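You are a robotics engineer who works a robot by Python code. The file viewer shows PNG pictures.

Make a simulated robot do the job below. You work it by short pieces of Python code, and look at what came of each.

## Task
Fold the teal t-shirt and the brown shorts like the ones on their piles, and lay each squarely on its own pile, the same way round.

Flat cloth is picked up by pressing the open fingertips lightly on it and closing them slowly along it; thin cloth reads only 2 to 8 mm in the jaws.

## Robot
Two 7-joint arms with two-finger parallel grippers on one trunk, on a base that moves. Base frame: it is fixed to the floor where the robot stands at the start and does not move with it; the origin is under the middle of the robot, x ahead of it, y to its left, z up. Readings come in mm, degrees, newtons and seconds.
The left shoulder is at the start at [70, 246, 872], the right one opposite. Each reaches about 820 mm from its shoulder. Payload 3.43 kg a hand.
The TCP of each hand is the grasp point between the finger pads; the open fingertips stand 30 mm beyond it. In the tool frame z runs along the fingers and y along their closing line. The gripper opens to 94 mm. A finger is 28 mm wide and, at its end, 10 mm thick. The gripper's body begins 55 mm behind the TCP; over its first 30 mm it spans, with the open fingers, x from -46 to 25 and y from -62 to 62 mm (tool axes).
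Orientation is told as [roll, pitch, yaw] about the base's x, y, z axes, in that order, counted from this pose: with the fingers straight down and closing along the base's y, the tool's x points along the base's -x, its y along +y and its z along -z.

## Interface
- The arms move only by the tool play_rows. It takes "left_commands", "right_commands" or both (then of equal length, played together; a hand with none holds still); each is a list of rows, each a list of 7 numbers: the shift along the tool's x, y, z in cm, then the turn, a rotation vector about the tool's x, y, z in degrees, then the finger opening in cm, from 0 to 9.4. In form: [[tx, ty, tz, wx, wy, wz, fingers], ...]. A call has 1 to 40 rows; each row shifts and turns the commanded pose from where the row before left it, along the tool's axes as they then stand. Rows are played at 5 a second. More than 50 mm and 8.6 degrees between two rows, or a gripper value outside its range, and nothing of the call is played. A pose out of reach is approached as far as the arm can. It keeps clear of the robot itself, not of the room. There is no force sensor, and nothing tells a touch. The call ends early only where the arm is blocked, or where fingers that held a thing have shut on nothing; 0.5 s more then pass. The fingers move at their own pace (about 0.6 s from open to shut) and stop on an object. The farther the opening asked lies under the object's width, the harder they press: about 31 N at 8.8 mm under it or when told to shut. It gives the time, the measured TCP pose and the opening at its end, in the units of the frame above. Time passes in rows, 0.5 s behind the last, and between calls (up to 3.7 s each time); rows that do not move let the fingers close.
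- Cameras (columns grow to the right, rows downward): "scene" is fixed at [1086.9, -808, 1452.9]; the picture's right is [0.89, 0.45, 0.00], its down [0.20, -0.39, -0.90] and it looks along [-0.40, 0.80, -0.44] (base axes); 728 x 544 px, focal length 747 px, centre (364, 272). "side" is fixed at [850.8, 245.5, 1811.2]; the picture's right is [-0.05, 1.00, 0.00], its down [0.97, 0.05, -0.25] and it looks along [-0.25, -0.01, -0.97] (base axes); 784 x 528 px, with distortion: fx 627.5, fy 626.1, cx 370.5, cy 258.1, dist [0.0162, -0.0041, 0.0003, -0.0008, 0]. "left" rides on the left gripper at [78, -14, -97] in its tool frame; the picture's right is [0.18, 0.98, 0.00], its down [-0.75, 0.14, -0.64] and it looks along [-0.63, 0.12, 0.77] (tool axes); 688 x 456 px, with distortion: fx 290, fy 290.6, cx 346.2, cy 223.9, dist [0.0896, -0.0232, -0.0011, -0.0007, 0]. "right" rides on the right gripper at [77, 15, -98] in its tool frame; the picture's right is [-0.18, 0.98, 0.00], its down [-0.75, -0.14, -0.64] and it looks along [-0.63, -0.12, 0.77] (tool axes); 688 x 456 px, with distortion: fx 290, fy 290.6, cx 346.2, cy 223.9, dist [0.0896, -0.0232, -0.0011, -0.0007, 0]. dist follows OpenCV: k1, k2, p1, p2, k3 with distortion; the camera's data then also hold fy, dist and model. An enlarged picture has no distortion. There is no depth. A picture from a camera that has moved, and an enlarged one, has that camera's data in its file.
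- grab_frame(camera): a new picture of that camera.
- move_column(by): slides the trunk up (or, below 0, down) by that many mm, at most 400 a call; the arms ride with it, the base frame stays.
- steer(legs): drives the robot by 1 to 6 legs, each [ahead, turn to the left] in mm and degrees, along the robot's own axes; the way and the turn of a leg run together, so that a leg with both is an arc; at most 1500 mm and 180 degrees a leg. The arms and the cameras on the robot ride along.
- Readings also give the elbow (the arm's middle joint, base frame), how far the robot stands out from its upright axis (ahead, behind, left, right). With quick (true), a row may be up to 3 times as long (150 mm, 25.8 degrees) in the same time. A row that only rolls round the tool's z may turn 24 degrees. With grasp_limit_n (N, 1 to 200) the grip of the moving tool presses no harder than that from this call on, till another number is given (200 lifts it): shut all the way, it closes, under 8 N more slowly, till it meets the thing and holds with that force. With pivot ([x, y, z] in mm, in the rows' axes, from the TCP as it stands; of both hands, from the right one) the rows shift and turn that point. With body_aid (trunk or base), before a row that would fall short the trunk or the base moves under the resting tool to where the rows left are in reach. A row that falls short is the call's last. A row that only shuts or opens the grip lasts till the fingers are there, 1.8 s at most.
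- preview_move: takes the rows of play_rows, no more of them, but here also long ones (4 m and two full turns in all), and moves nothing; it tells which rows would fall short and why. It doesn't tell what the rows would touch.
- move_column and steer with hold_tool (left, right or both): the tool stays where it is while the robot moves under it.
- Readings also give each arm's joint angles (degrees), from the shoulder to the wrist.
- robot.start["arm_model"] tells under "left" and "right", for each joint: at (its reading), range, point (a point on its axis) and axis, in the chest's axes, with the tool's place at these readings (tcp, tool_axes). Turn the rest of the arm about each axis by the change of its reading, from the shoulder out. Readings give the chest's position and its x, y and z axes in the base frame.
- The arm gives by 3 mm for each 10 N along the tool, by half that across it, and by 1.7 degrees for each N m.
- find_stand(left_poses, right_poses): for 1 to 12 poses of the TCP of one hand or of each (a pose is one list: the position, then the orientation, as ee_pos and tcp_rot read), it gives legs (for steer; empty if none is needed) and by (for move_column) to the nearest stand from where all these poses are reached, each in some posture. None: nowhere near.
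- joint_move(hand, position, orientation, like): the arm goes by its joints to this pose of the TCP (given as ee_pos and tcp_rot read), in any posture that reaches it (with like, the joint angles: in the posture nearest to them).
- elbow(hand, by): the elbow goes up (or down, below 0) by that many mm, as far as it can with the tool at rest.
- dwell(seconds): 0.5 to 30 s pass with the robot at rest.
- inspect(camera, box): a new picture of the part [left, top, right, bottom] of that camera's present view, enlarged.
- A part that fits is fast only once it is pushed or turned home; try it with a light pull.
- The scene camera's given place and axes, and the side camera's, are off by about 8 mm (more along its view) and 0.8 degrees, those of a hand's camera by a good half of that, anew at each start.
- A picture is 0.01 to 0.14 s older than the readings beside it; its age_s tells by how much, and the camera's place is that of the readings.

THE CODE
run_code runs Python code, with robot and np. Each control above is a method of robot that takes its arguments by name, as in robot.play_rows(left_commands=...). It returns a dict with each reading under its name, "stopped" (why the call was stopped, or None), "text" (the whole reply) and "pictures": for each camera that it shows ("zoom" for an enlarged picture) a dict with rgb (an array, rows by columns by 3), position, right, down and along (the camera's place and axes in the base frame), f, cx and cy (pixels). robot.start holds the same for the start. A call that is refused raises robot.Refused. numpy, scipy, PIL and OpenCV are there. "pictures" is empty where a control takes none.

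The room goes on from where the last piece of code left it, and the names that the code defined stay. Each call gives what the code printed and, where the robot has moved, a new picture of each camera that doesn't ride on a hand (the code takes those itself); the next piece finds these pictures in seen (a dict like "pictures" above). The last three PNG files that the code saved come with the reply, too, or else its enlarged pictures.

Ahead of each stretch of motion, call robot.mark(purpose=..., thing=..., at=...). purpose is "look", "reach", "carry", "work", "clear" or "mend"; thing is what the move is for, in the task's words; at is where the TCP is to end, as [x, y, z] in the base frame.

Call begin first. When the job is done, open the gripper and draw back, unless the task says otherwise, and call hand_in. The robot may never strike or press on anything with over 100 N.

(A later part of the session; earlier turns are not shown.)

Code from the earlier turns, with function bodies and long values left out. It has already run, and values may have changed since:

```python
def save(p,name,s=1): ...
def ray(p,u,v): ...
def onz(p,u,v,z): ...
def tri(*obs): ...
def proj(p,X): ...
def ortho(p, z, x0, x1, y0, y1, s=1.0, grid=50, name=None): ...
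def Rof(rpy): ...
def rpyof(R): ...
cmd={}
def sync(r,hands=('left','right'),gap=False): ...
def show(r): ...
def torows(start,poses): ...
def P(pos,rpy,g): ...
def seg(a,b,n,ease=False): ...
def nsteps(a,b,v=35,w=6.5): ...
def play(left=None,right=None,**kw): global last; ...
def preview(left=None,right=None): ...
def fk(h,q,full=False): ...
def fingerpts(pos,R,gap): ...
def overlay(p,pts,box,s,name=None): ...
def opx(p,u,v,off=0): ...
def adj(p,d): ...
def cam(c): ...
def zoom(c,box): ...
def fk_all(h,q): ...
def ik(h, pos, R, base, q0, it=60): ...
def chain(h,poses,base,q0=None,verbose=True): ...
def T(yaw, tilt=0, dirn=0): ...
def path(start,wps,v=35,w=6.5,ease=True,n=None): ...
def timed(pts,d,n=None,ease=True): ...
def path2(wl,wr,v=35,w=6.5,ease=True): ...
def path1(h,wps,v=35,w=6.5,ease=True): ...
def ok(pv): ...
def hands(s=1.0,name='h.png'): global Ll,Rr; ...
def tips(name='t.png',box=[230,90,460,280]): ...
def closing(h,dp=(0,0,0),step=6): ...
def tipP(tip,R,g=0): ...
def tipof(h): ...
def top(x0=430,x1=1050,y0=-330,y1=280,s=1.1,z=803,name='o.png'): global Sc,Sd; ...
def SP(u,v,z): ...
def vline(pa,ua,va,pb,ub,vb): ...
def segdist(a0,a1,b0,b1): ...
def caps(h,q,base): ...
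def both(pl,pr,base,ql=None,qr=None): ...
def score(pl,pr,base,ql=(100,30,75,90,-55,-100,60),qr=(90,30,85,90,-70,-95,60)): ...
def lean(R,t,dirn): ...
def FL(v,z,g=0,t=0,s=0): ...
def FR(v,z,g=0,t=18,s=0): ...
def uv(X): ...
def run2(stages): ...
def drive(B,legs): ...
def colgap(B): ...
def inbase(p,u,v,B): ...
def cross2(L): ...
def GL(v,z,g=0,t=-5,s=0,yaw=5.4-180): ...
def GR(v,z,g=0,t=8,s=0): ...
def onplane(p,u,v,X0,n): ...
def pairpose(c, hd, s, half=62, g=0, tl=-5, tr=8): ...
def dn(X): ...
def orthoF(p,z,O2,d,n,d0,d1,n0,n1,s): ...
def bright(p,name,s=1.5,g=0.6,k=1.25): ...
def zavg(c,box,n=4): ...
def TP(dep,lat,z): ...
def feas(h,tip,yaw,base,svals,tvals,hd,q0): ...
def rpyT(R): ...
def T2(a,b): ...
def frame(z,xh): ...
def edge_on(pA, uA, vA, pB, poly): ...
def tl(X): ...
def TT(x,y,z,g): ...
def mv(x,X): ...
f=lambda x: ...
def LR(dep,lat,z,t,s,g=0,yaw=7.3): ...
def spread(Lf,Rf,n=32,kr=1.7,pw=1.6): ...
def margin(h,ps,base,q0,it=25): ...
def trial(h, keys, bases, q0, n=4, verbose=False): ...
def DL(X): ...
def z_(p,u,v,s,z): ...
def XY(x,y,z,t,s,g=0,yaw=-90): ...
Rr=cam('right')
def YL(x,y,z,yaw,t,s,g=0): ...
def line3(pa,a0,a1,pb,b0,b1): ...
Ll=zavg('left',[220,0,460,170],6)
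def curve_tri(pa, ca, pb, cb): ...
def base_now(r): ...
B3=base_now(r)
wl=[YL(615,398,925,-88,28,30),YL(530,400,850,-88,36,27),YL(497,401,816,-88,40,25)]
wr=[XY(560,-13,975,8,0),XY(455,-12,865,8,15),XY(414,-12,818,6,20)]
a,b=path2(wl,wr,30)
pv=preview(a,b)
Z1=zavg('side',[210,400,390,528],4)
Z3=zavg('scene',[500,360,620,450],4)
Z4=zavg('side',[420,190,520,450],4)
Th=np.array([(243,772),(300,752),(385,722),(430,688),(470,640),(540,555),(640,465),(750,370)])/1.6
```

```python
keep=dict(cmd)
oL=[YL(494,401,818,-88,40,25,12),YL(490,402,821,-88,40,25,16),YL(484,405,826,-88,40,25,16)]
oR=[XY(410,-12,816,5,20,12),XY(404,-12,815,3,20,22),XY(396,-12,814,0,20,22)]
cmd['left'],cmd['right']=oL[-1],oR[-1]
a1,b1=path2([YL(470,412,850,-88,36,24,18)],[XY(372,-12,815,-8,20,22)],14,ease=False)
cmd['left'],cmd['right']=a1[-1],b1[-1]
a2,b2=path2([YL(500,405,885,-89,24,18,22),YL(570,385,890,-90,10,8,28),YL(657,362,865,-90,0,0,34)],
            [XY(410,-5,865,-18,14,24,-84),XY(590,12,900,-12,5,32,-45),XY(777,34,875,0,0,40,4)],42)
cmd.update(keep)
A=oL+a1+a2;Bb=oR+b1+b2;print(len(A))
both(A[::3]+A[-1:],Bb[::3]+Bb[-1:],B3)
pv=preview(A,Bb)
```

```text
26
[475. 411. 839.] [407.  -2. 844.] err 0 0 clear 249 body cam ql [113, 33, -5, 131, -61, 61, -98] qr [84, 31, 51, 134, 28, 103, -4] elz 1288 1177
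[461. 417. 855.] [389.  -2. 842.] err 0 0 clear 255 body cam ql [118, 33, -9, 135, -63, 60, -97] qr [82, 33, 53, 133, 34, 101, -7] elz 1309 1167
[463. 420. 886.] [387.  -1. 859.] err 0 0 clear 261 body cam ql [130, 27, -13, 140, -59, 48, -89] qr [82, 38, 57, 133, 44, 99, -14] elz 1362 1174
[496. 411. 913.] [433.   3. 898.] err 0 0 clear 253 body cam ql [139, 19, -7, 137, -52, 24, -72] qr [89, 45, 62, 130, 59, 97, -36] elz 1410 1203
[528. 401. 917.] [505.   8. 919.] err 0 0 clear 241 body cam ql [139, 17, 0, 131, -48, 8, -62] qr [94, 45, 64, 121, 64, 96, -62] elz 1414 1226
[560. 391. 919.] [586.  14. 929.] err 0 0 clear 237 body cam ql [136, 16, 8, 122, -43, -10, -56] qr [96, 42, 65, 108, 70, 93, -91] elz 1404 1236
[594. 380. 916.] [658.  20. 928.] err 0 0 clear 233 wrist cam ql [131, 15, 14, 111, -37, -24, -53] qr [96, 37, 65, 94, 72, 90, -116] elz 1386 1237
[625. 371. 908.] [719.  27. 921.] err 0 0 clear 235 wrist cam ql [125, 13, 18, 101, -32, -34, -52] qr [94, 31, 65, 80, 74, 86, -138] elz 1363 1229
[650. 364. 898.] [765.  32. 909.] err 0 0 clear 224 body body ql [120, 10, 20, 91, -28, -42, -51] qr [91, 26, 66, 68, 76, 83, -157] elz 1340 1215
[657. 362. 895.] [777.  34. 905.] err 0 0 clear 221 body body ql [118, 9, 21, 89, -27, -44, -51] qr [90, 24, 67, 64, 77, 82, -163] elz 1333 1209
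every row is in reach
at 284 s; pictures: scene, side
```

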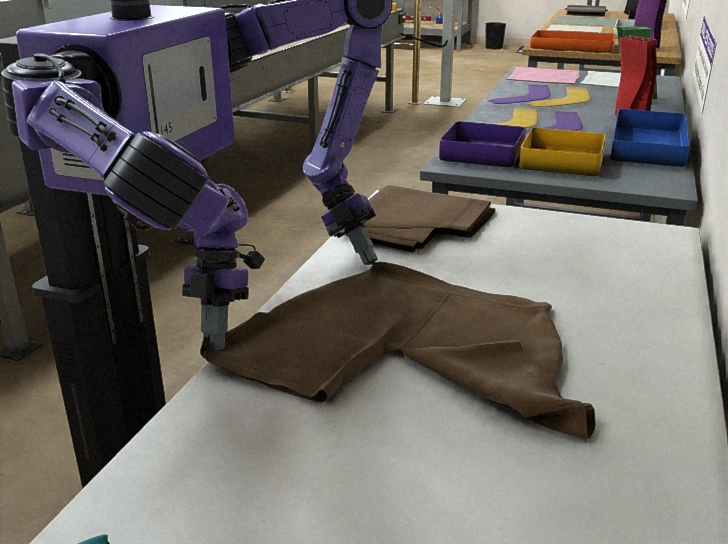

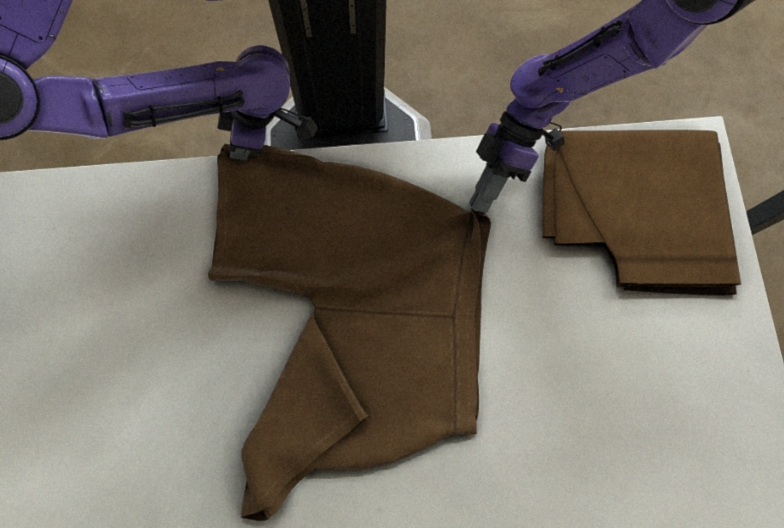

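```python
keep=dict(cmd)
cmd['left'],cmd['right']=a1[-1],b1[-1]
a2,b2=path2([YL(500,405,885,-89,24,18,22),YL(565,385,890,-90,10,8,28),YL(638,360,868,-90,0,0,34)],
            [XY(410,-5,865,-18,14,24,-84),XY(585,12,900,-12,5,32,-47),XY(759,32,878,0,0,40,0)],42)
cmd.update(keep)
A=oL+a1+a2;Bb=oR+b1+b2
robot.mark(purpose='clear',thing='brown shorts',at=Bb[-1][0].tolist())
r=play(A,Bb)
if not r['stopped']:
    Z2=zavg('scene',[170,230,620,480],2);bright(Z2,'z2.png',1.6,0.5,1.5)
    Sd0=cam('side');save(Sd0,'sd.png',1.3)
```

```text
t 290.6 stopped None base [147.9, 128.6, 7.0] chest [148.7, 127.8, 1222.0]
  left [637.6, 360.0, 898.6] [0.2, 0.0, -90.0] gap 33.8 q [121.0, 9.3, 20.3, 94.1, -29.1, -41.5, -49.5] el [441.0, 450.0, 1346.0]
  right [759.2, 31.5, 908.0] [0.0, 0.1, 0.2] gap 41.0 q [91.4, 27.7, 66.1, 70.9, 76.1, 81.0, -154.8] el [530.0, -183.0, 1216.0]
  err {'left': array([-0.4,  0. ,  0.6]), 'right': array([ 0.2, -0.5,  0. ])}
at 291 s; pictures: scene, side, z2.png, sd.png
```

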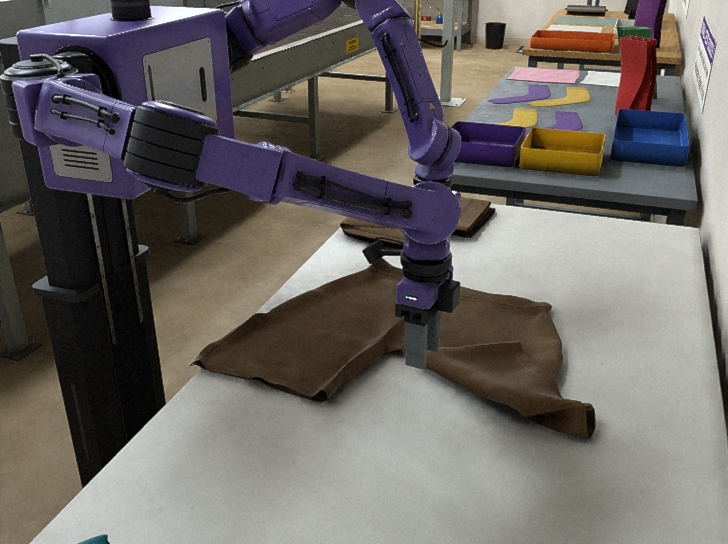

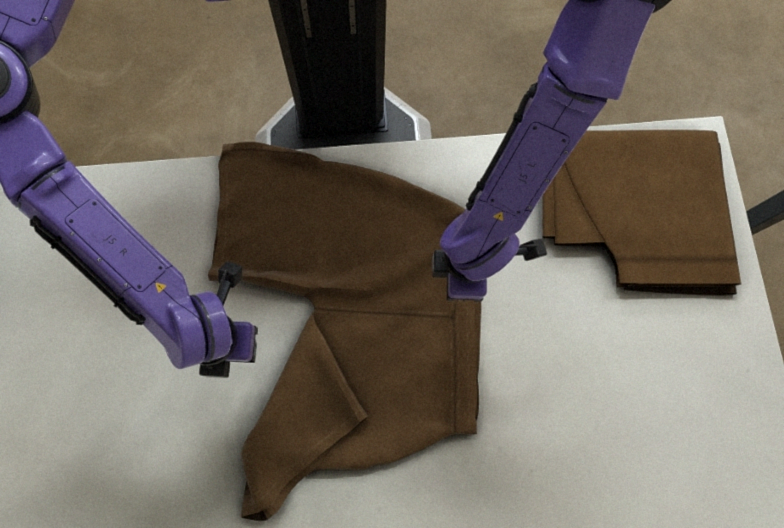

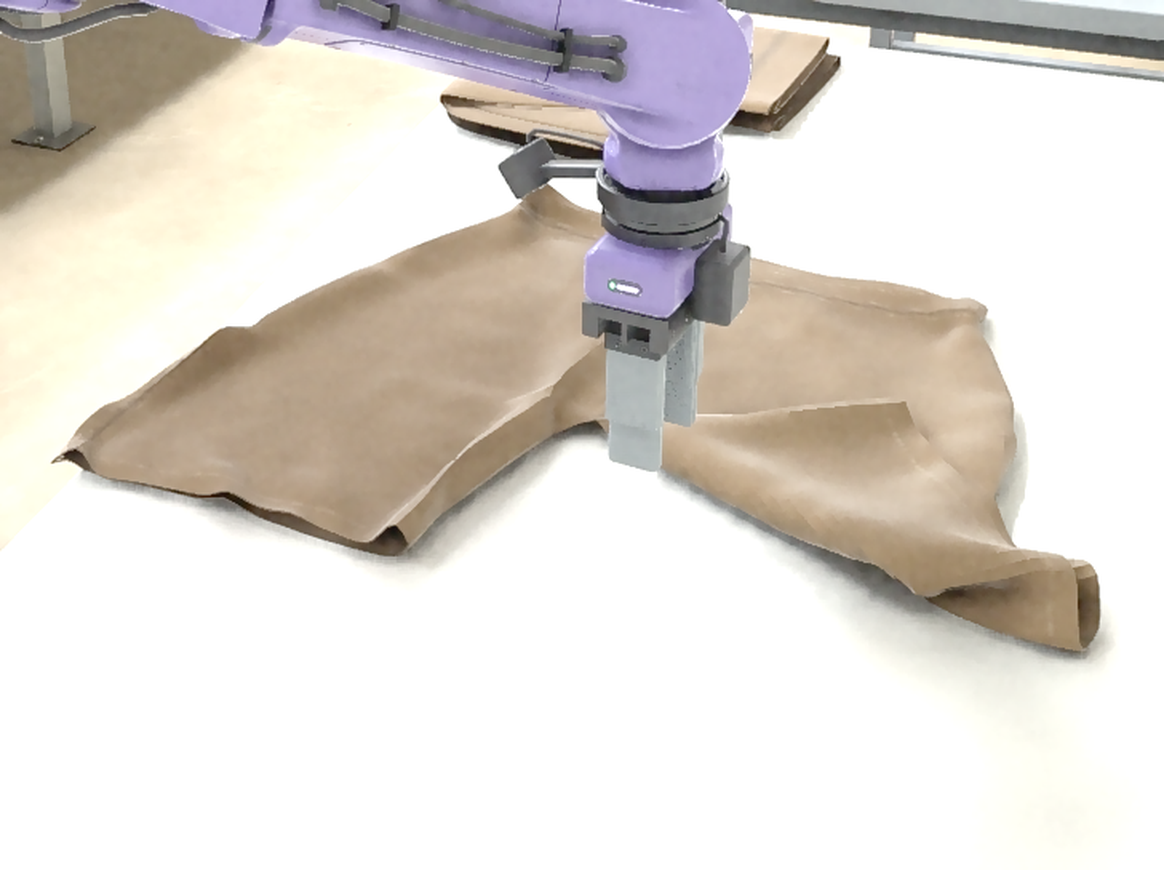

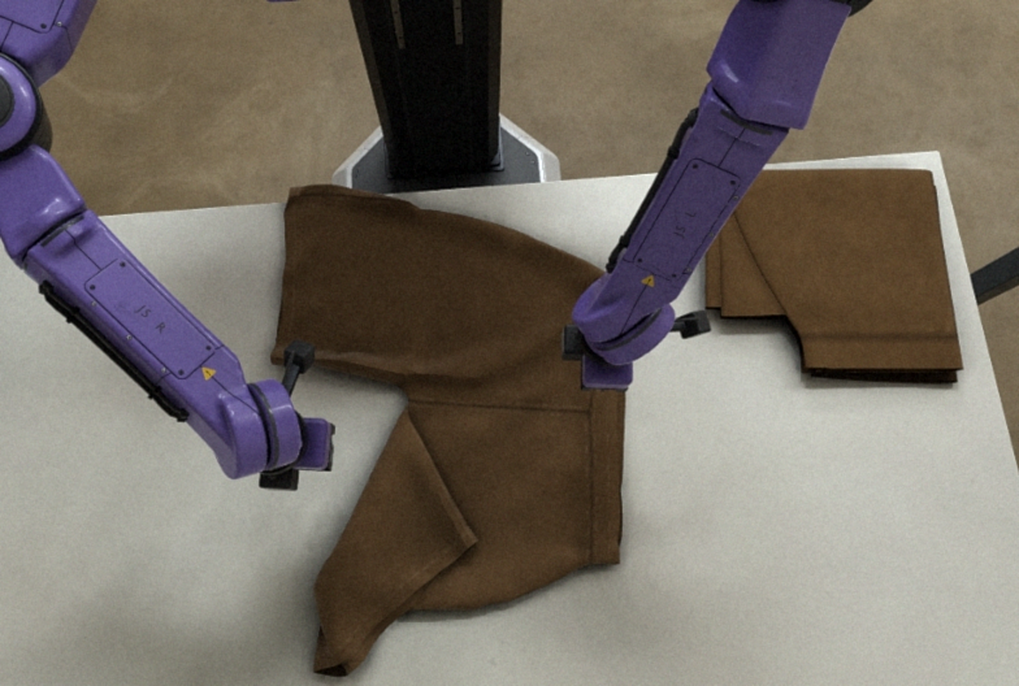

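```python
robot.mark(purpose='reach',thing='brown shorts',at=[972,58,830])
r=robot.steer(legs=[[215,0]]);last=r;show(r);sync(r);B2=base_now(r)
hands();bright(Ll,'l.png',1.8,0.6,1.3);bright(Rr,'r.png',1.8,0.6,1.3)
print(tipof('left'),tipof('right'))
```

```text
t 292.4 stopped None base [353.1, 154.5, 7.0] chest [353.0, 153.7, 1222.0]
  left [842.8, 385.0, 899.7] [0.3, 0.0, -90.0] gap 33.8 q [121.0, 9.2, 20.3, 94.1, -29.1, -41.4, -49.4] el [649.0, 476.0, 1346.0]
  right [964.1, 56.9, 909.7] [0.0, -0.1, 0.1] gap 41.0 q [91.4, 27.7, 66.1, 71.0, 76.1, 81.1, -154.8] el [737.0, -158.0, 1217.0]
[843.  385.  869.7] [964.2  56.9 879.7]
at 292 s; pictures: scene, side, h.png, l.png, r.png
```

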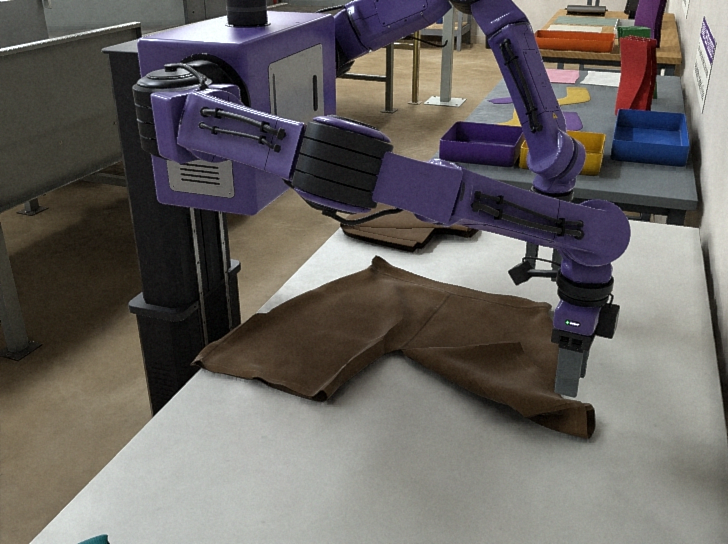

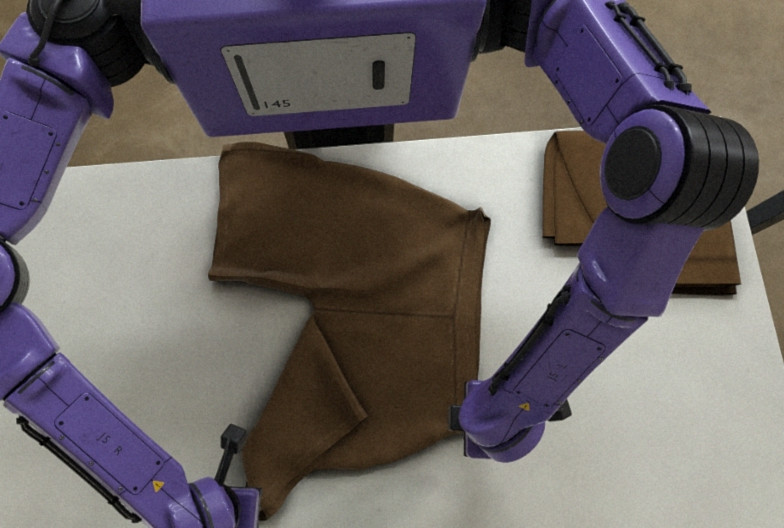

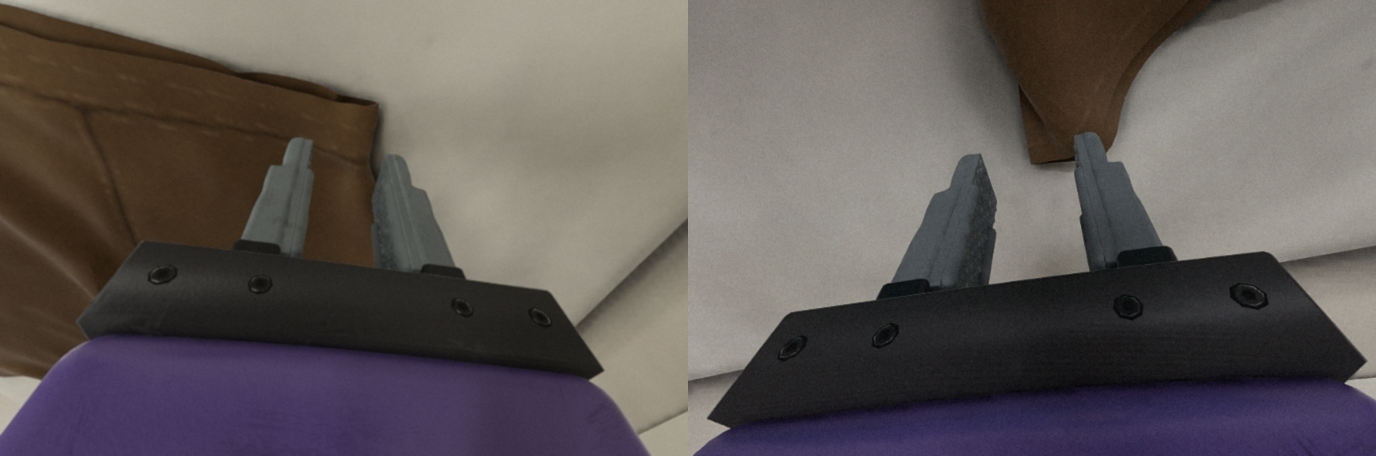

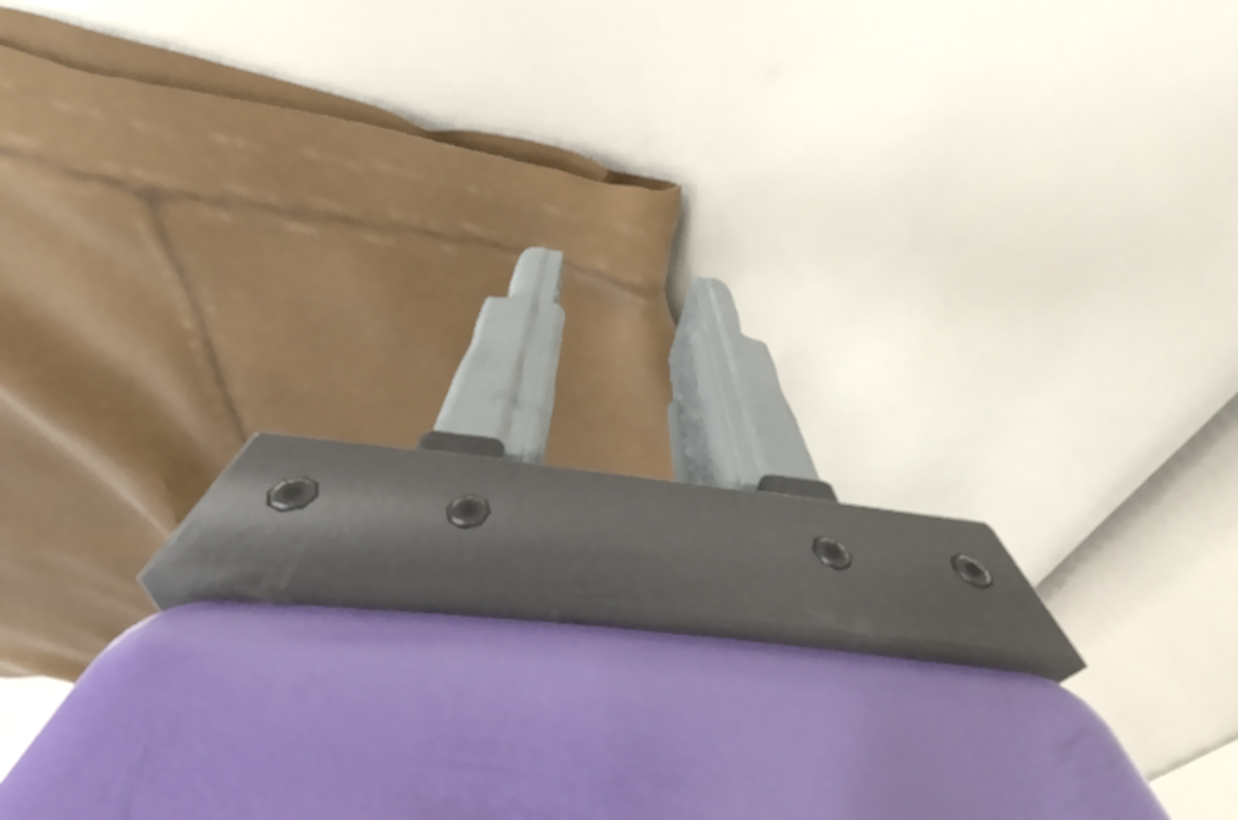

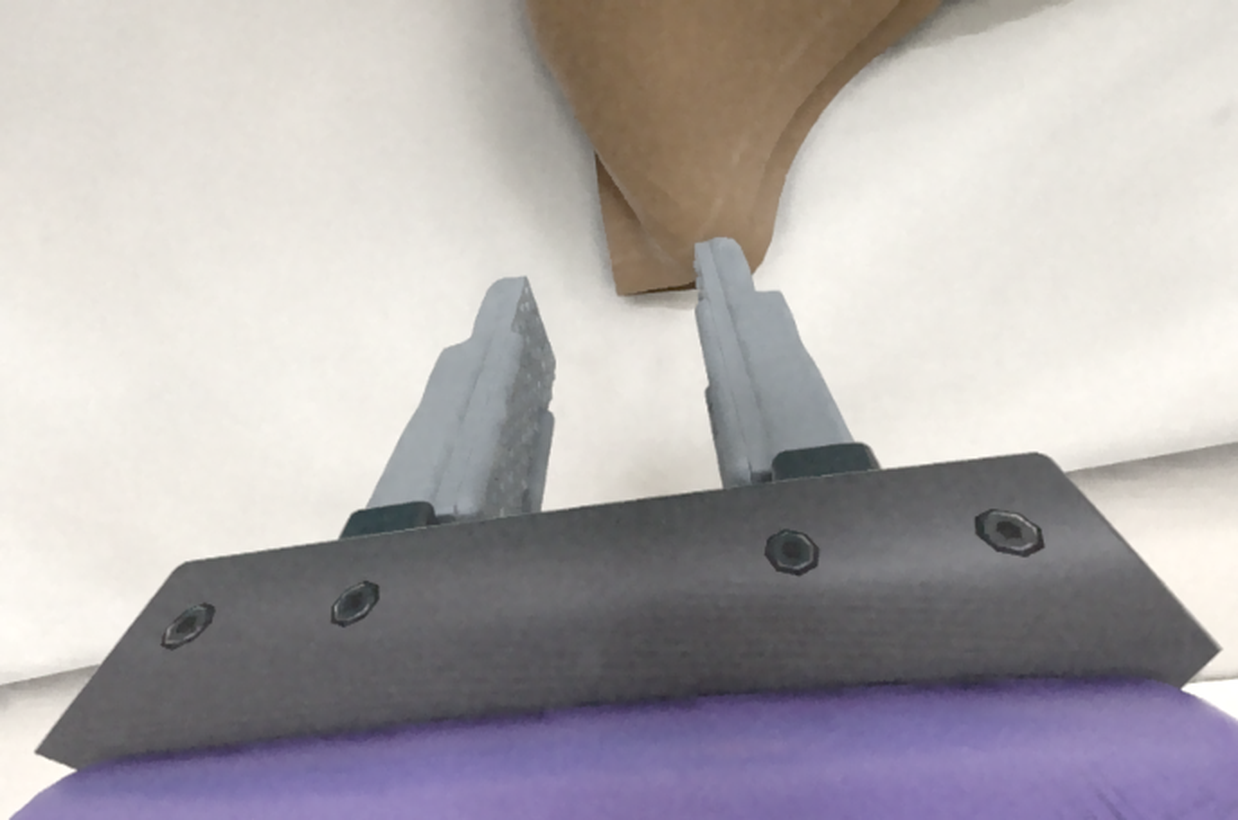

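```python
for u,v in ((681,187),(673,240),(666,295)): print('L',z_(Ll,u,v,1.8,806).round(1))
for u,v in ((618,296),(607,225),(596,152)): print('R',z_(Rr,u,v,1.8,803).round(1))
Z1=zavg('side',[435,190,515,260],4);bright(Z1,'z1.png',1.2,0.5,1.5)
Z3=zavg('scene',[345,240,425,300],4);bright(Z3,'z3.png',1.2,0.5,1.5)
top(340,1040,-120,470,1.15)
```

```text
L [860.8 402.7 806. ]
L [862.7 384.  806. ]
L [865.6 361.5 806. ]
R [998.2  48.  803. ]
R [967.5  49.7 803. ]
R [941.6  51.2 803. ]
at 292 s; pictures: z1.png, z3.png, o.png
```

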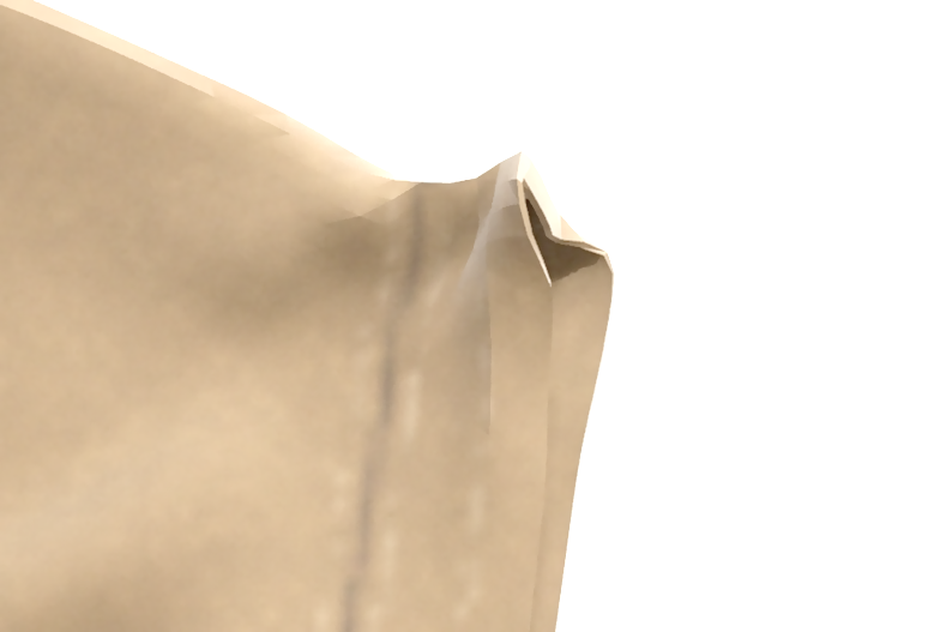

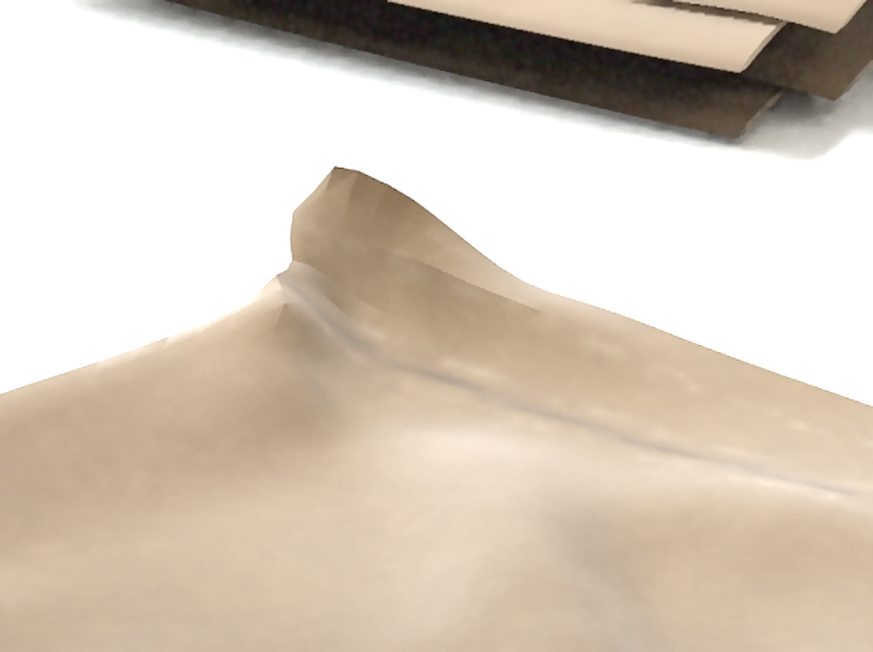

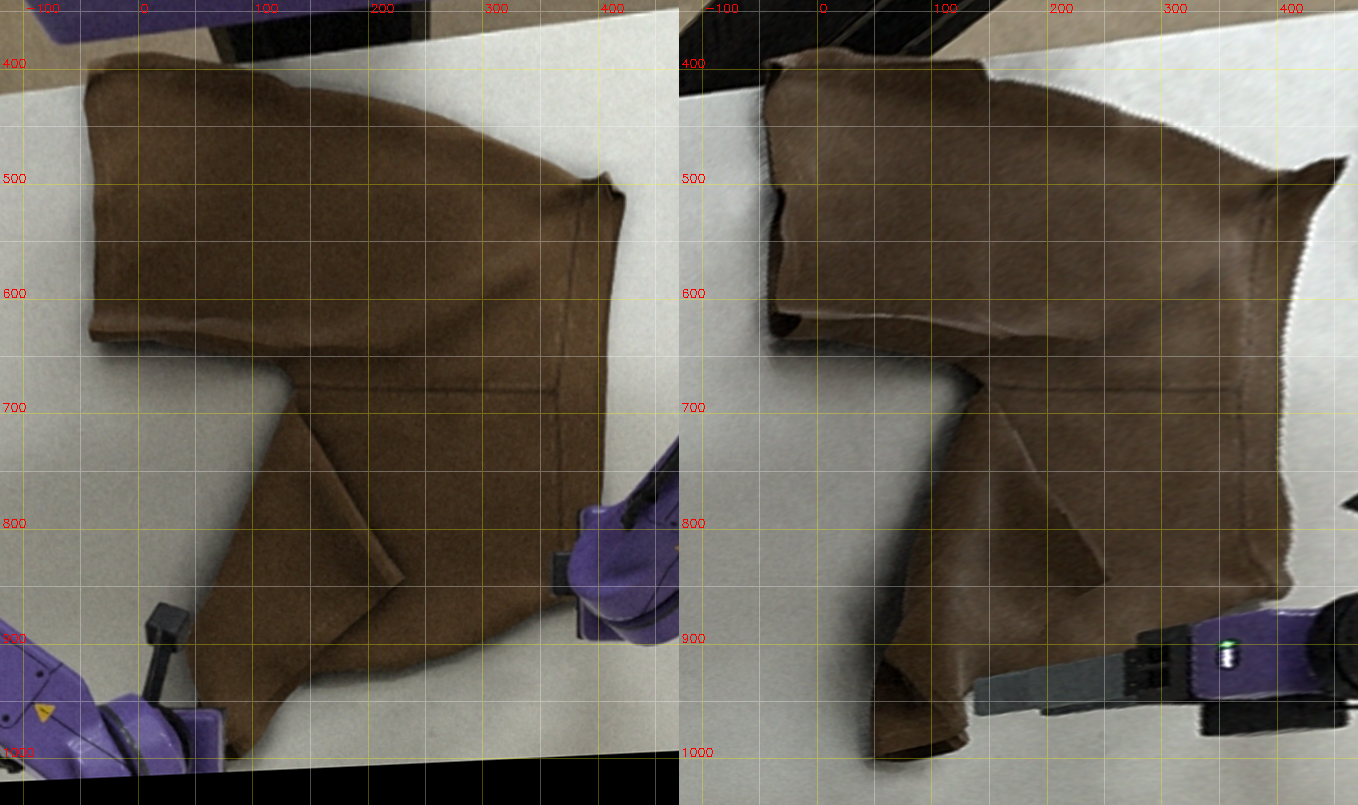

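```python
keep=dict(cmd)
cmd['left']=(cmd['left'][0],cmd['left'][1],34);cmd['right']=(cmd['right'][0],cmd['right'][1],40)
d1,d2=path2([YL(851,386,835,-90,0,0,34),YL(851,386,800.5,-90,0,0,34)],[XY(973,60,840,0,0,40,0),XY(973,60,800.5,0,0,40,0)],20)
cmd['left'],cmd['right']=d1[-1],d2[-1]
c1=closing('left',(-15,0,0),5);c2=closing('right',(0,18,0),6)
n=max(len(c1),len(c2));c1+=[c1[-1]]*(n-len(c1));c2+=[c2[-1]]*(n-len(c2))
cmd['left'],cmd['right']=c1[-1],c2[-1]
u1,u2=path2([YL(846,387,832,-90,0,4)],[XY(975,66,850,0,-2,0,-10)],20)
cmd.update(keep)
pv=preview(d1+c1+u1,d2+c2+u2)
if ok(pv):
    r=play(d1+c1+u1,d2+c2+u2)
    hands();Z3=zavg('scene',[480,280,640,460],3);bright(Z3,'z3.png',1.8,0.5,1.5)
```

```text
every row is in reach
t 296.6 stopped None base [353.1, 154.5, 7.0] chest [356.0, 154.1, 1222.0]
  left [848.8, 389.5, 859.6] [-0.2, -4.1, -89.9] gap 7.9 q [113.6, 12.3, 21.4, 89.3, -29.4, -38.8, -54.6] el [658.0, 492.0, 1311.0]
  right [976.8, 65.0, 878.0] [2.0, 0.4, -9.9] gap 3.2 q [86.6, 24.7, 67.4, 64.1, 77.8, 77.5, -147.0] el [739.0, -143.0, 1194.0]
  err {'left': array([ 2.8,  0.4, -2.3]), 'right': array([ 1.8,  0. , -2. ])}
at 297 s; pictures: scene, side, h.png, z3.png
```

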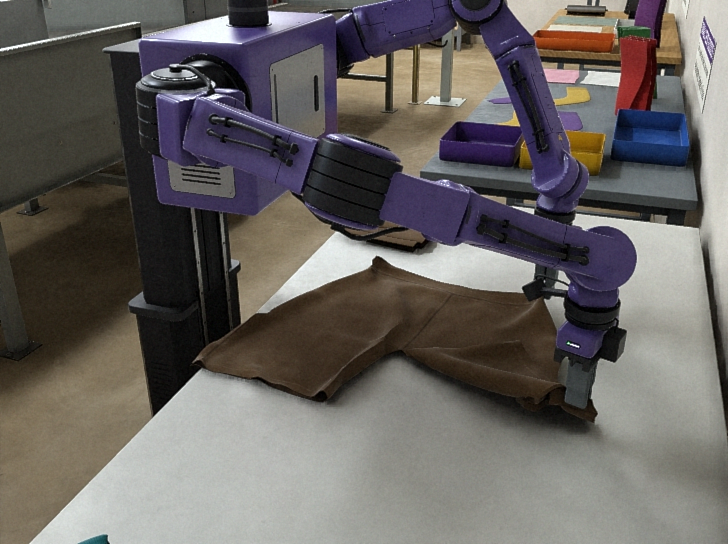

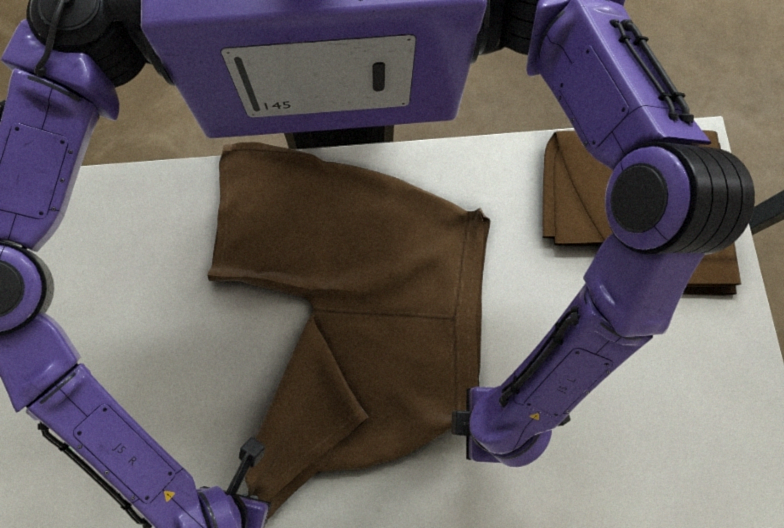

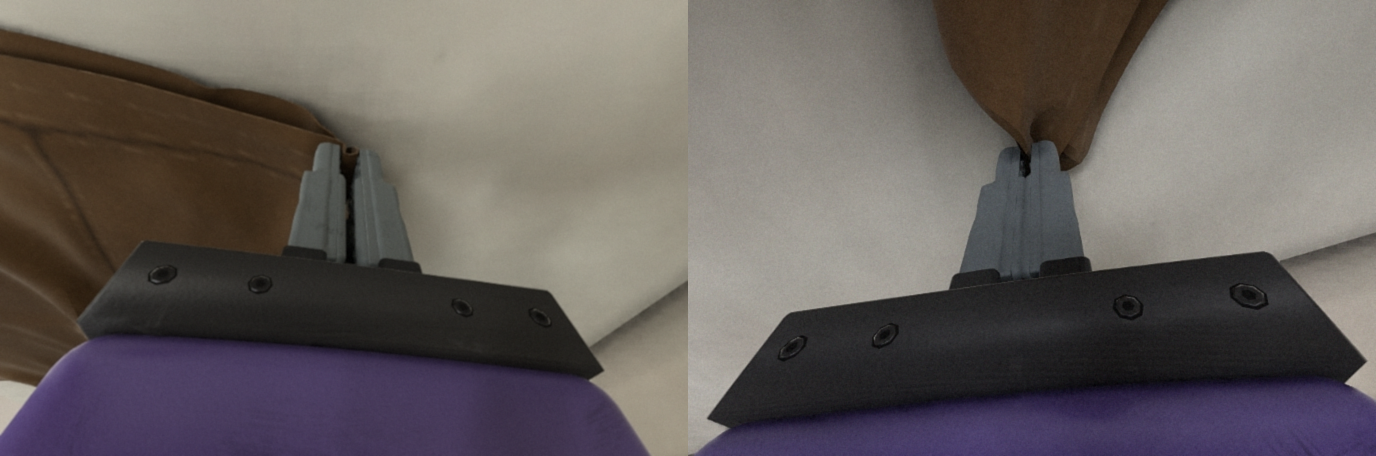

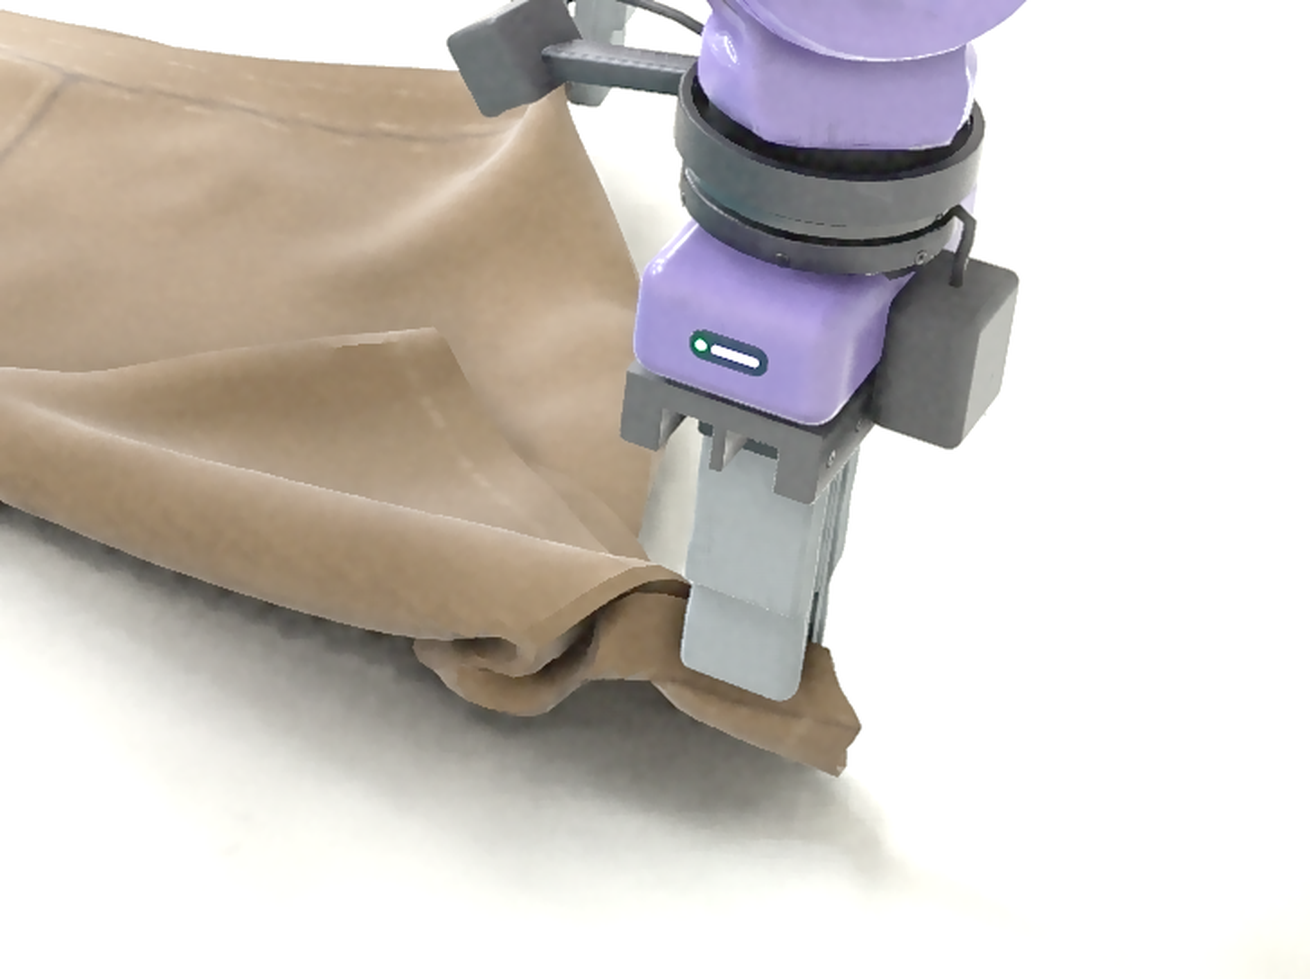

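```python
wl=[YL(876,390,852,-90,0,10),YL(852,395,905,-90,-2,18),YL(800,398,946,-90,-6,22)]
wr=[XY(988,6,892,4,-6,0,-48),XY(942,-10,968,4,-12,0,-82),XY(850,-10,1038,-2,-16)]
a,b=path2(wl,wr,28)
print(len(a),[round(np.linalg.norm((x[0]+30*x[1][:,2])-(y[0]+30*y[1][:,2]))) for x,y in zip(a,b)])
both(a[::4]+a[-1:],b[::4]+b[-1:],B2)
pv=preview(a,b)
if ok(pv):
    robot.mark(purpose='work',thing='brown shorts',at=b[-1][0].tolist())
    r=play(a,b)
    hands();Z2=zavg('scene',[190,180,600,470],3);bright(Z2,'z2.png',1.8,0.5,1.5)
```

```text
19 [353, 360, 367, 375, 383, 391, 398, 404, 408, 412, 416, 418, 419, 420, 420, 421, 421, 421, 421]
[851. 390. 862.] [978.  57. 882.] err 0 0 clear 238 body cam ql [113, 13, 22, 88, -29, -40, -55] qr [87, 25, 68, 64, 78, 78, -144] elz 1309 1195
[871. 392. 870.] [985.  22. 900.] err 0 0 clear 263 body cam ql [111, 16, 25, 84, -26, -44, -59] qr [88, 33, 69, 69, 78, 76, -128] elz 1298 1203
[874. 397. 890.] [982.  -3. 936.] err 0 0 clear 290 body cam ql [112, 21, 28, 83, -23, -48, -62] qr [91, 40, 71, 76, 77, 77, -105] elz 1300 1218
[855. 404. 930.] [944. -16. 992.] err 0 0 clear 325 body cam ql [117, 29, 30, 90, -20, -52, -65] qr [97, 52, 74, 91, 77, 81, -79] elz 1319 1237
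[821. 408. 962.] [ 883.  -18. 1045.] err 0 0 clear 348 body cam ql [124, 35, 29, 97, -18, -56, -64] qr [103, 61, 76, 104, 79, 89, -71] elz 1337 1251
[803. 409. 974.] [ 851.  -18. 1067.] err 0 0 clear 356 body cam ql [127, 38, 28, 101, -18, -58, -64] qr [105, 65, 77, 110, 81, 92, -68] elz 1344 1254
every row is in reach
t 301.2 stopped None base [353.2, 154.5, 7.0] chest [356.2, 154.2, 1222.5]
  left [806.0, 409.8, 971.1] [-6.2, -22.1, -89.9] gap 7.9 q [126.7, 37.0, 27.5, 100.9, -16.9, -57.5, -64.6] el [580.0, 595.0, 1345.0]
  right [854.1, -17.3, 1065.2] [-2.2, 15.7, -90.1] gap 3.2 q [104.8, 65.4, 77.2, 110.6, 79.9, 92.7, -67.6] el [630.0, -313.0, 1254.0]
  err {'left': array([ 2.9,  0.6, -2.6]), 'right': array([ 3.1,  1. , -1.6])}
at 301 s; pictures: scene, side, h.png, z2.png
```

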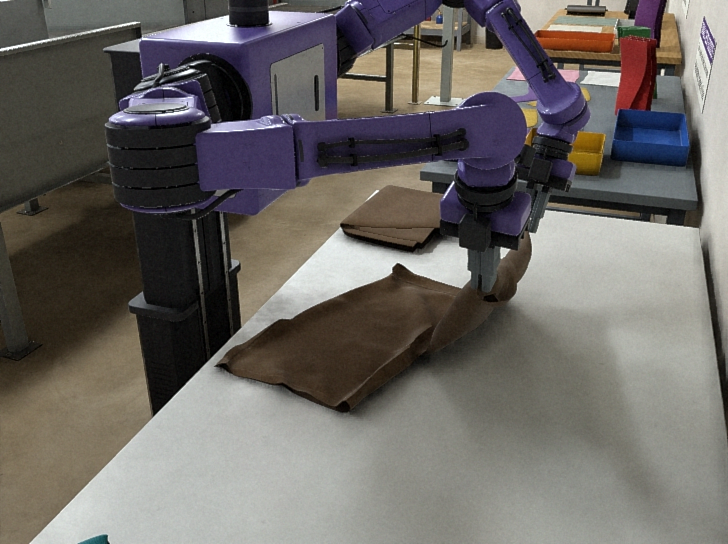

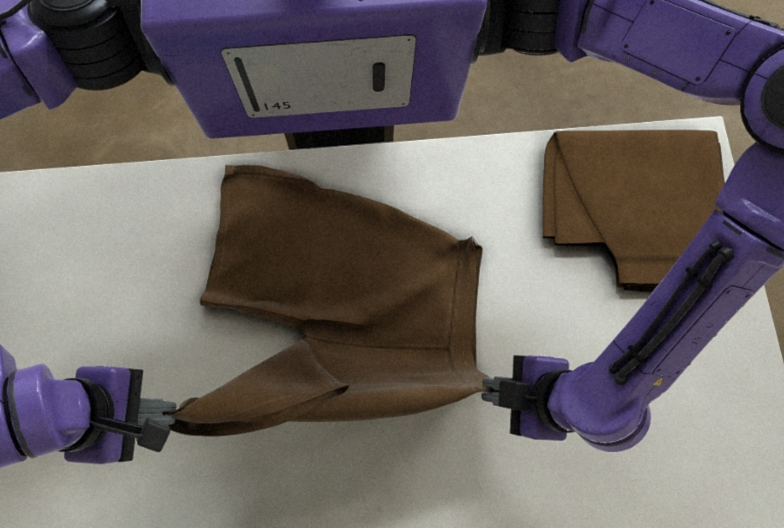

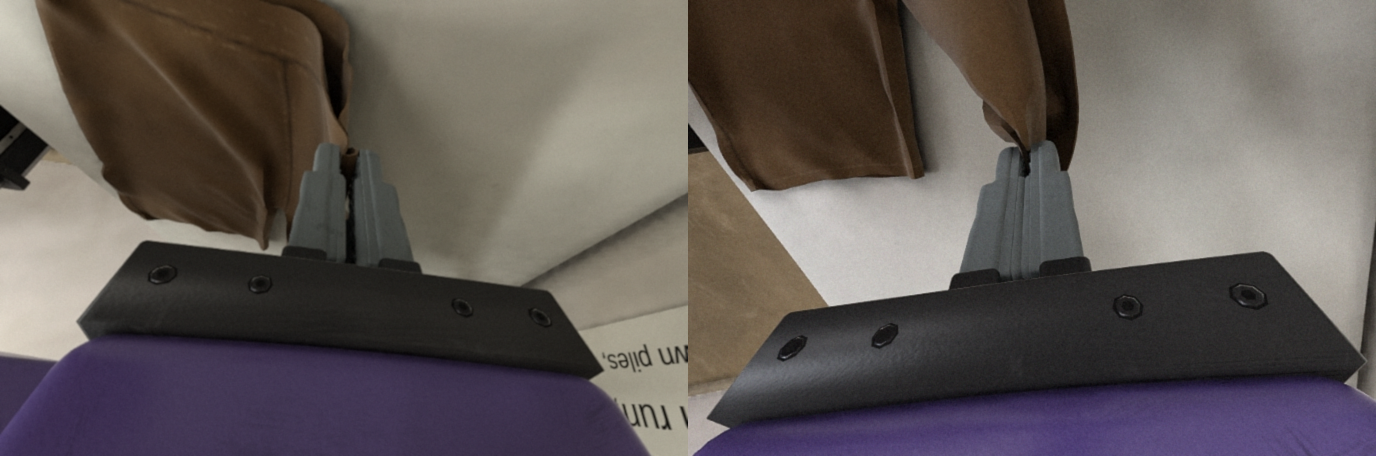

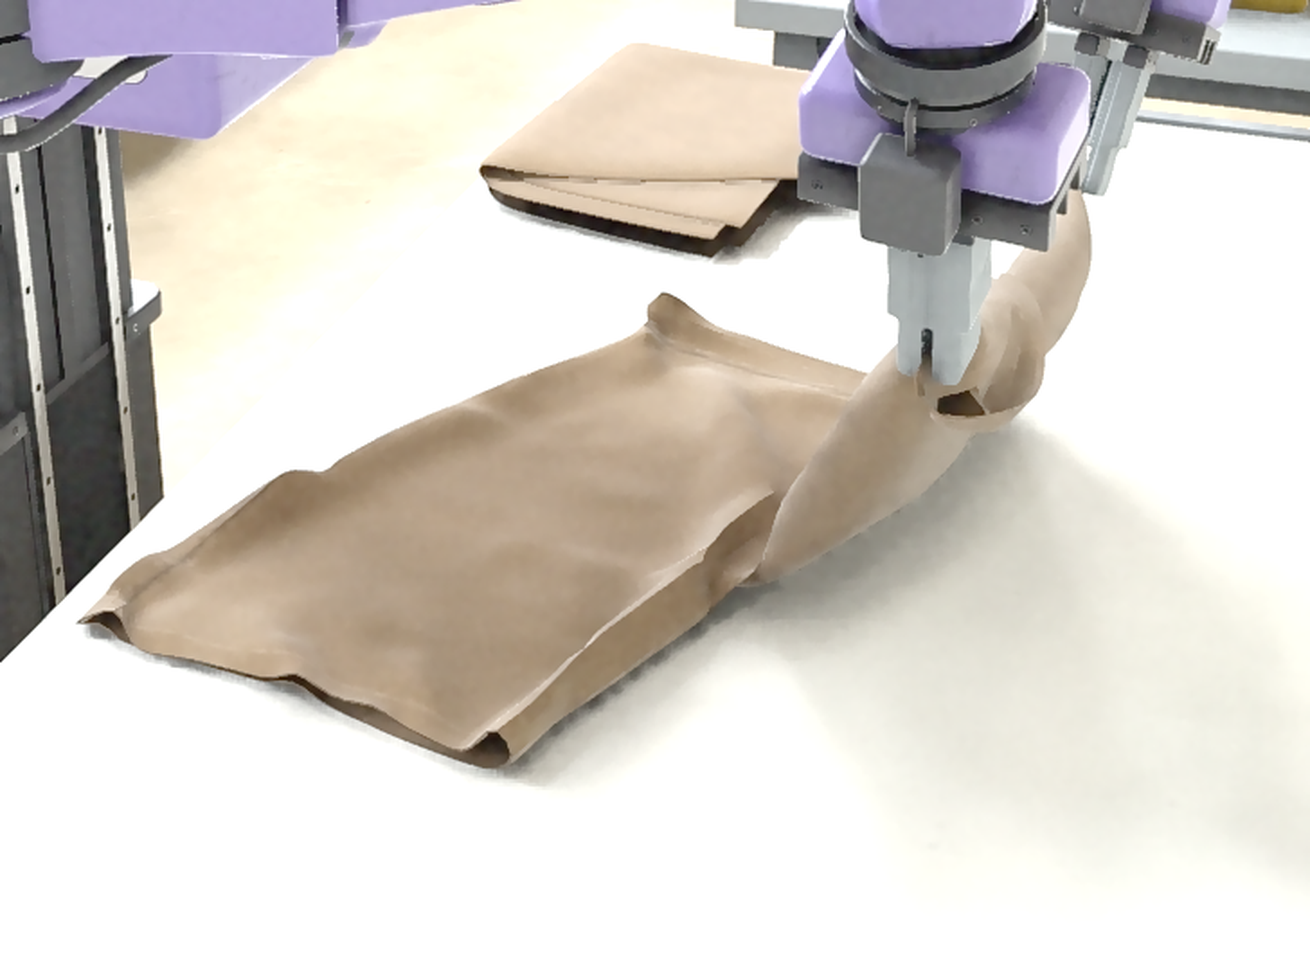

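```python
robot.mark(purpose='work',thing='brown shorts',at=[704,-36,1065])
r=robot.steer(legs=[[-152,0]]);last=r;show(r);sync(r);B3=base_now(r)
hands();Z2=zavg('scene',[190,180,600,470],3);bright(Z2,'z2.png',1.8,0.5,1.5)
print(tipof('left'),tipof('right'))
```

```text
t 303.1 stopped None base [203.9, 135.7, 7.3] chest [203.0, 134.8, 1222.6]
  left [653.0, 391.0, 972.0] [-6.0, -22.1, -89.8] gap 7.9 q [126.7, 36.9, 27.5, 100.9, -16.9, -57.5, -64.6] el [428.0, 576.0, 1345.0]
  right [701.5, -36.1, 1066.0] [-2.1, 15.9, -89.9] gap 3.2 q [104.7, 65.5, 77.3, 110.5, 80.1, 92.6, -67.8] el [479.0, -332.0, 1254.0]
[649.9 379.8 944.4] [ 700.4  -27.9 1037.2]
at 304 s; pictures: scene, side, h.png, z2.png
```

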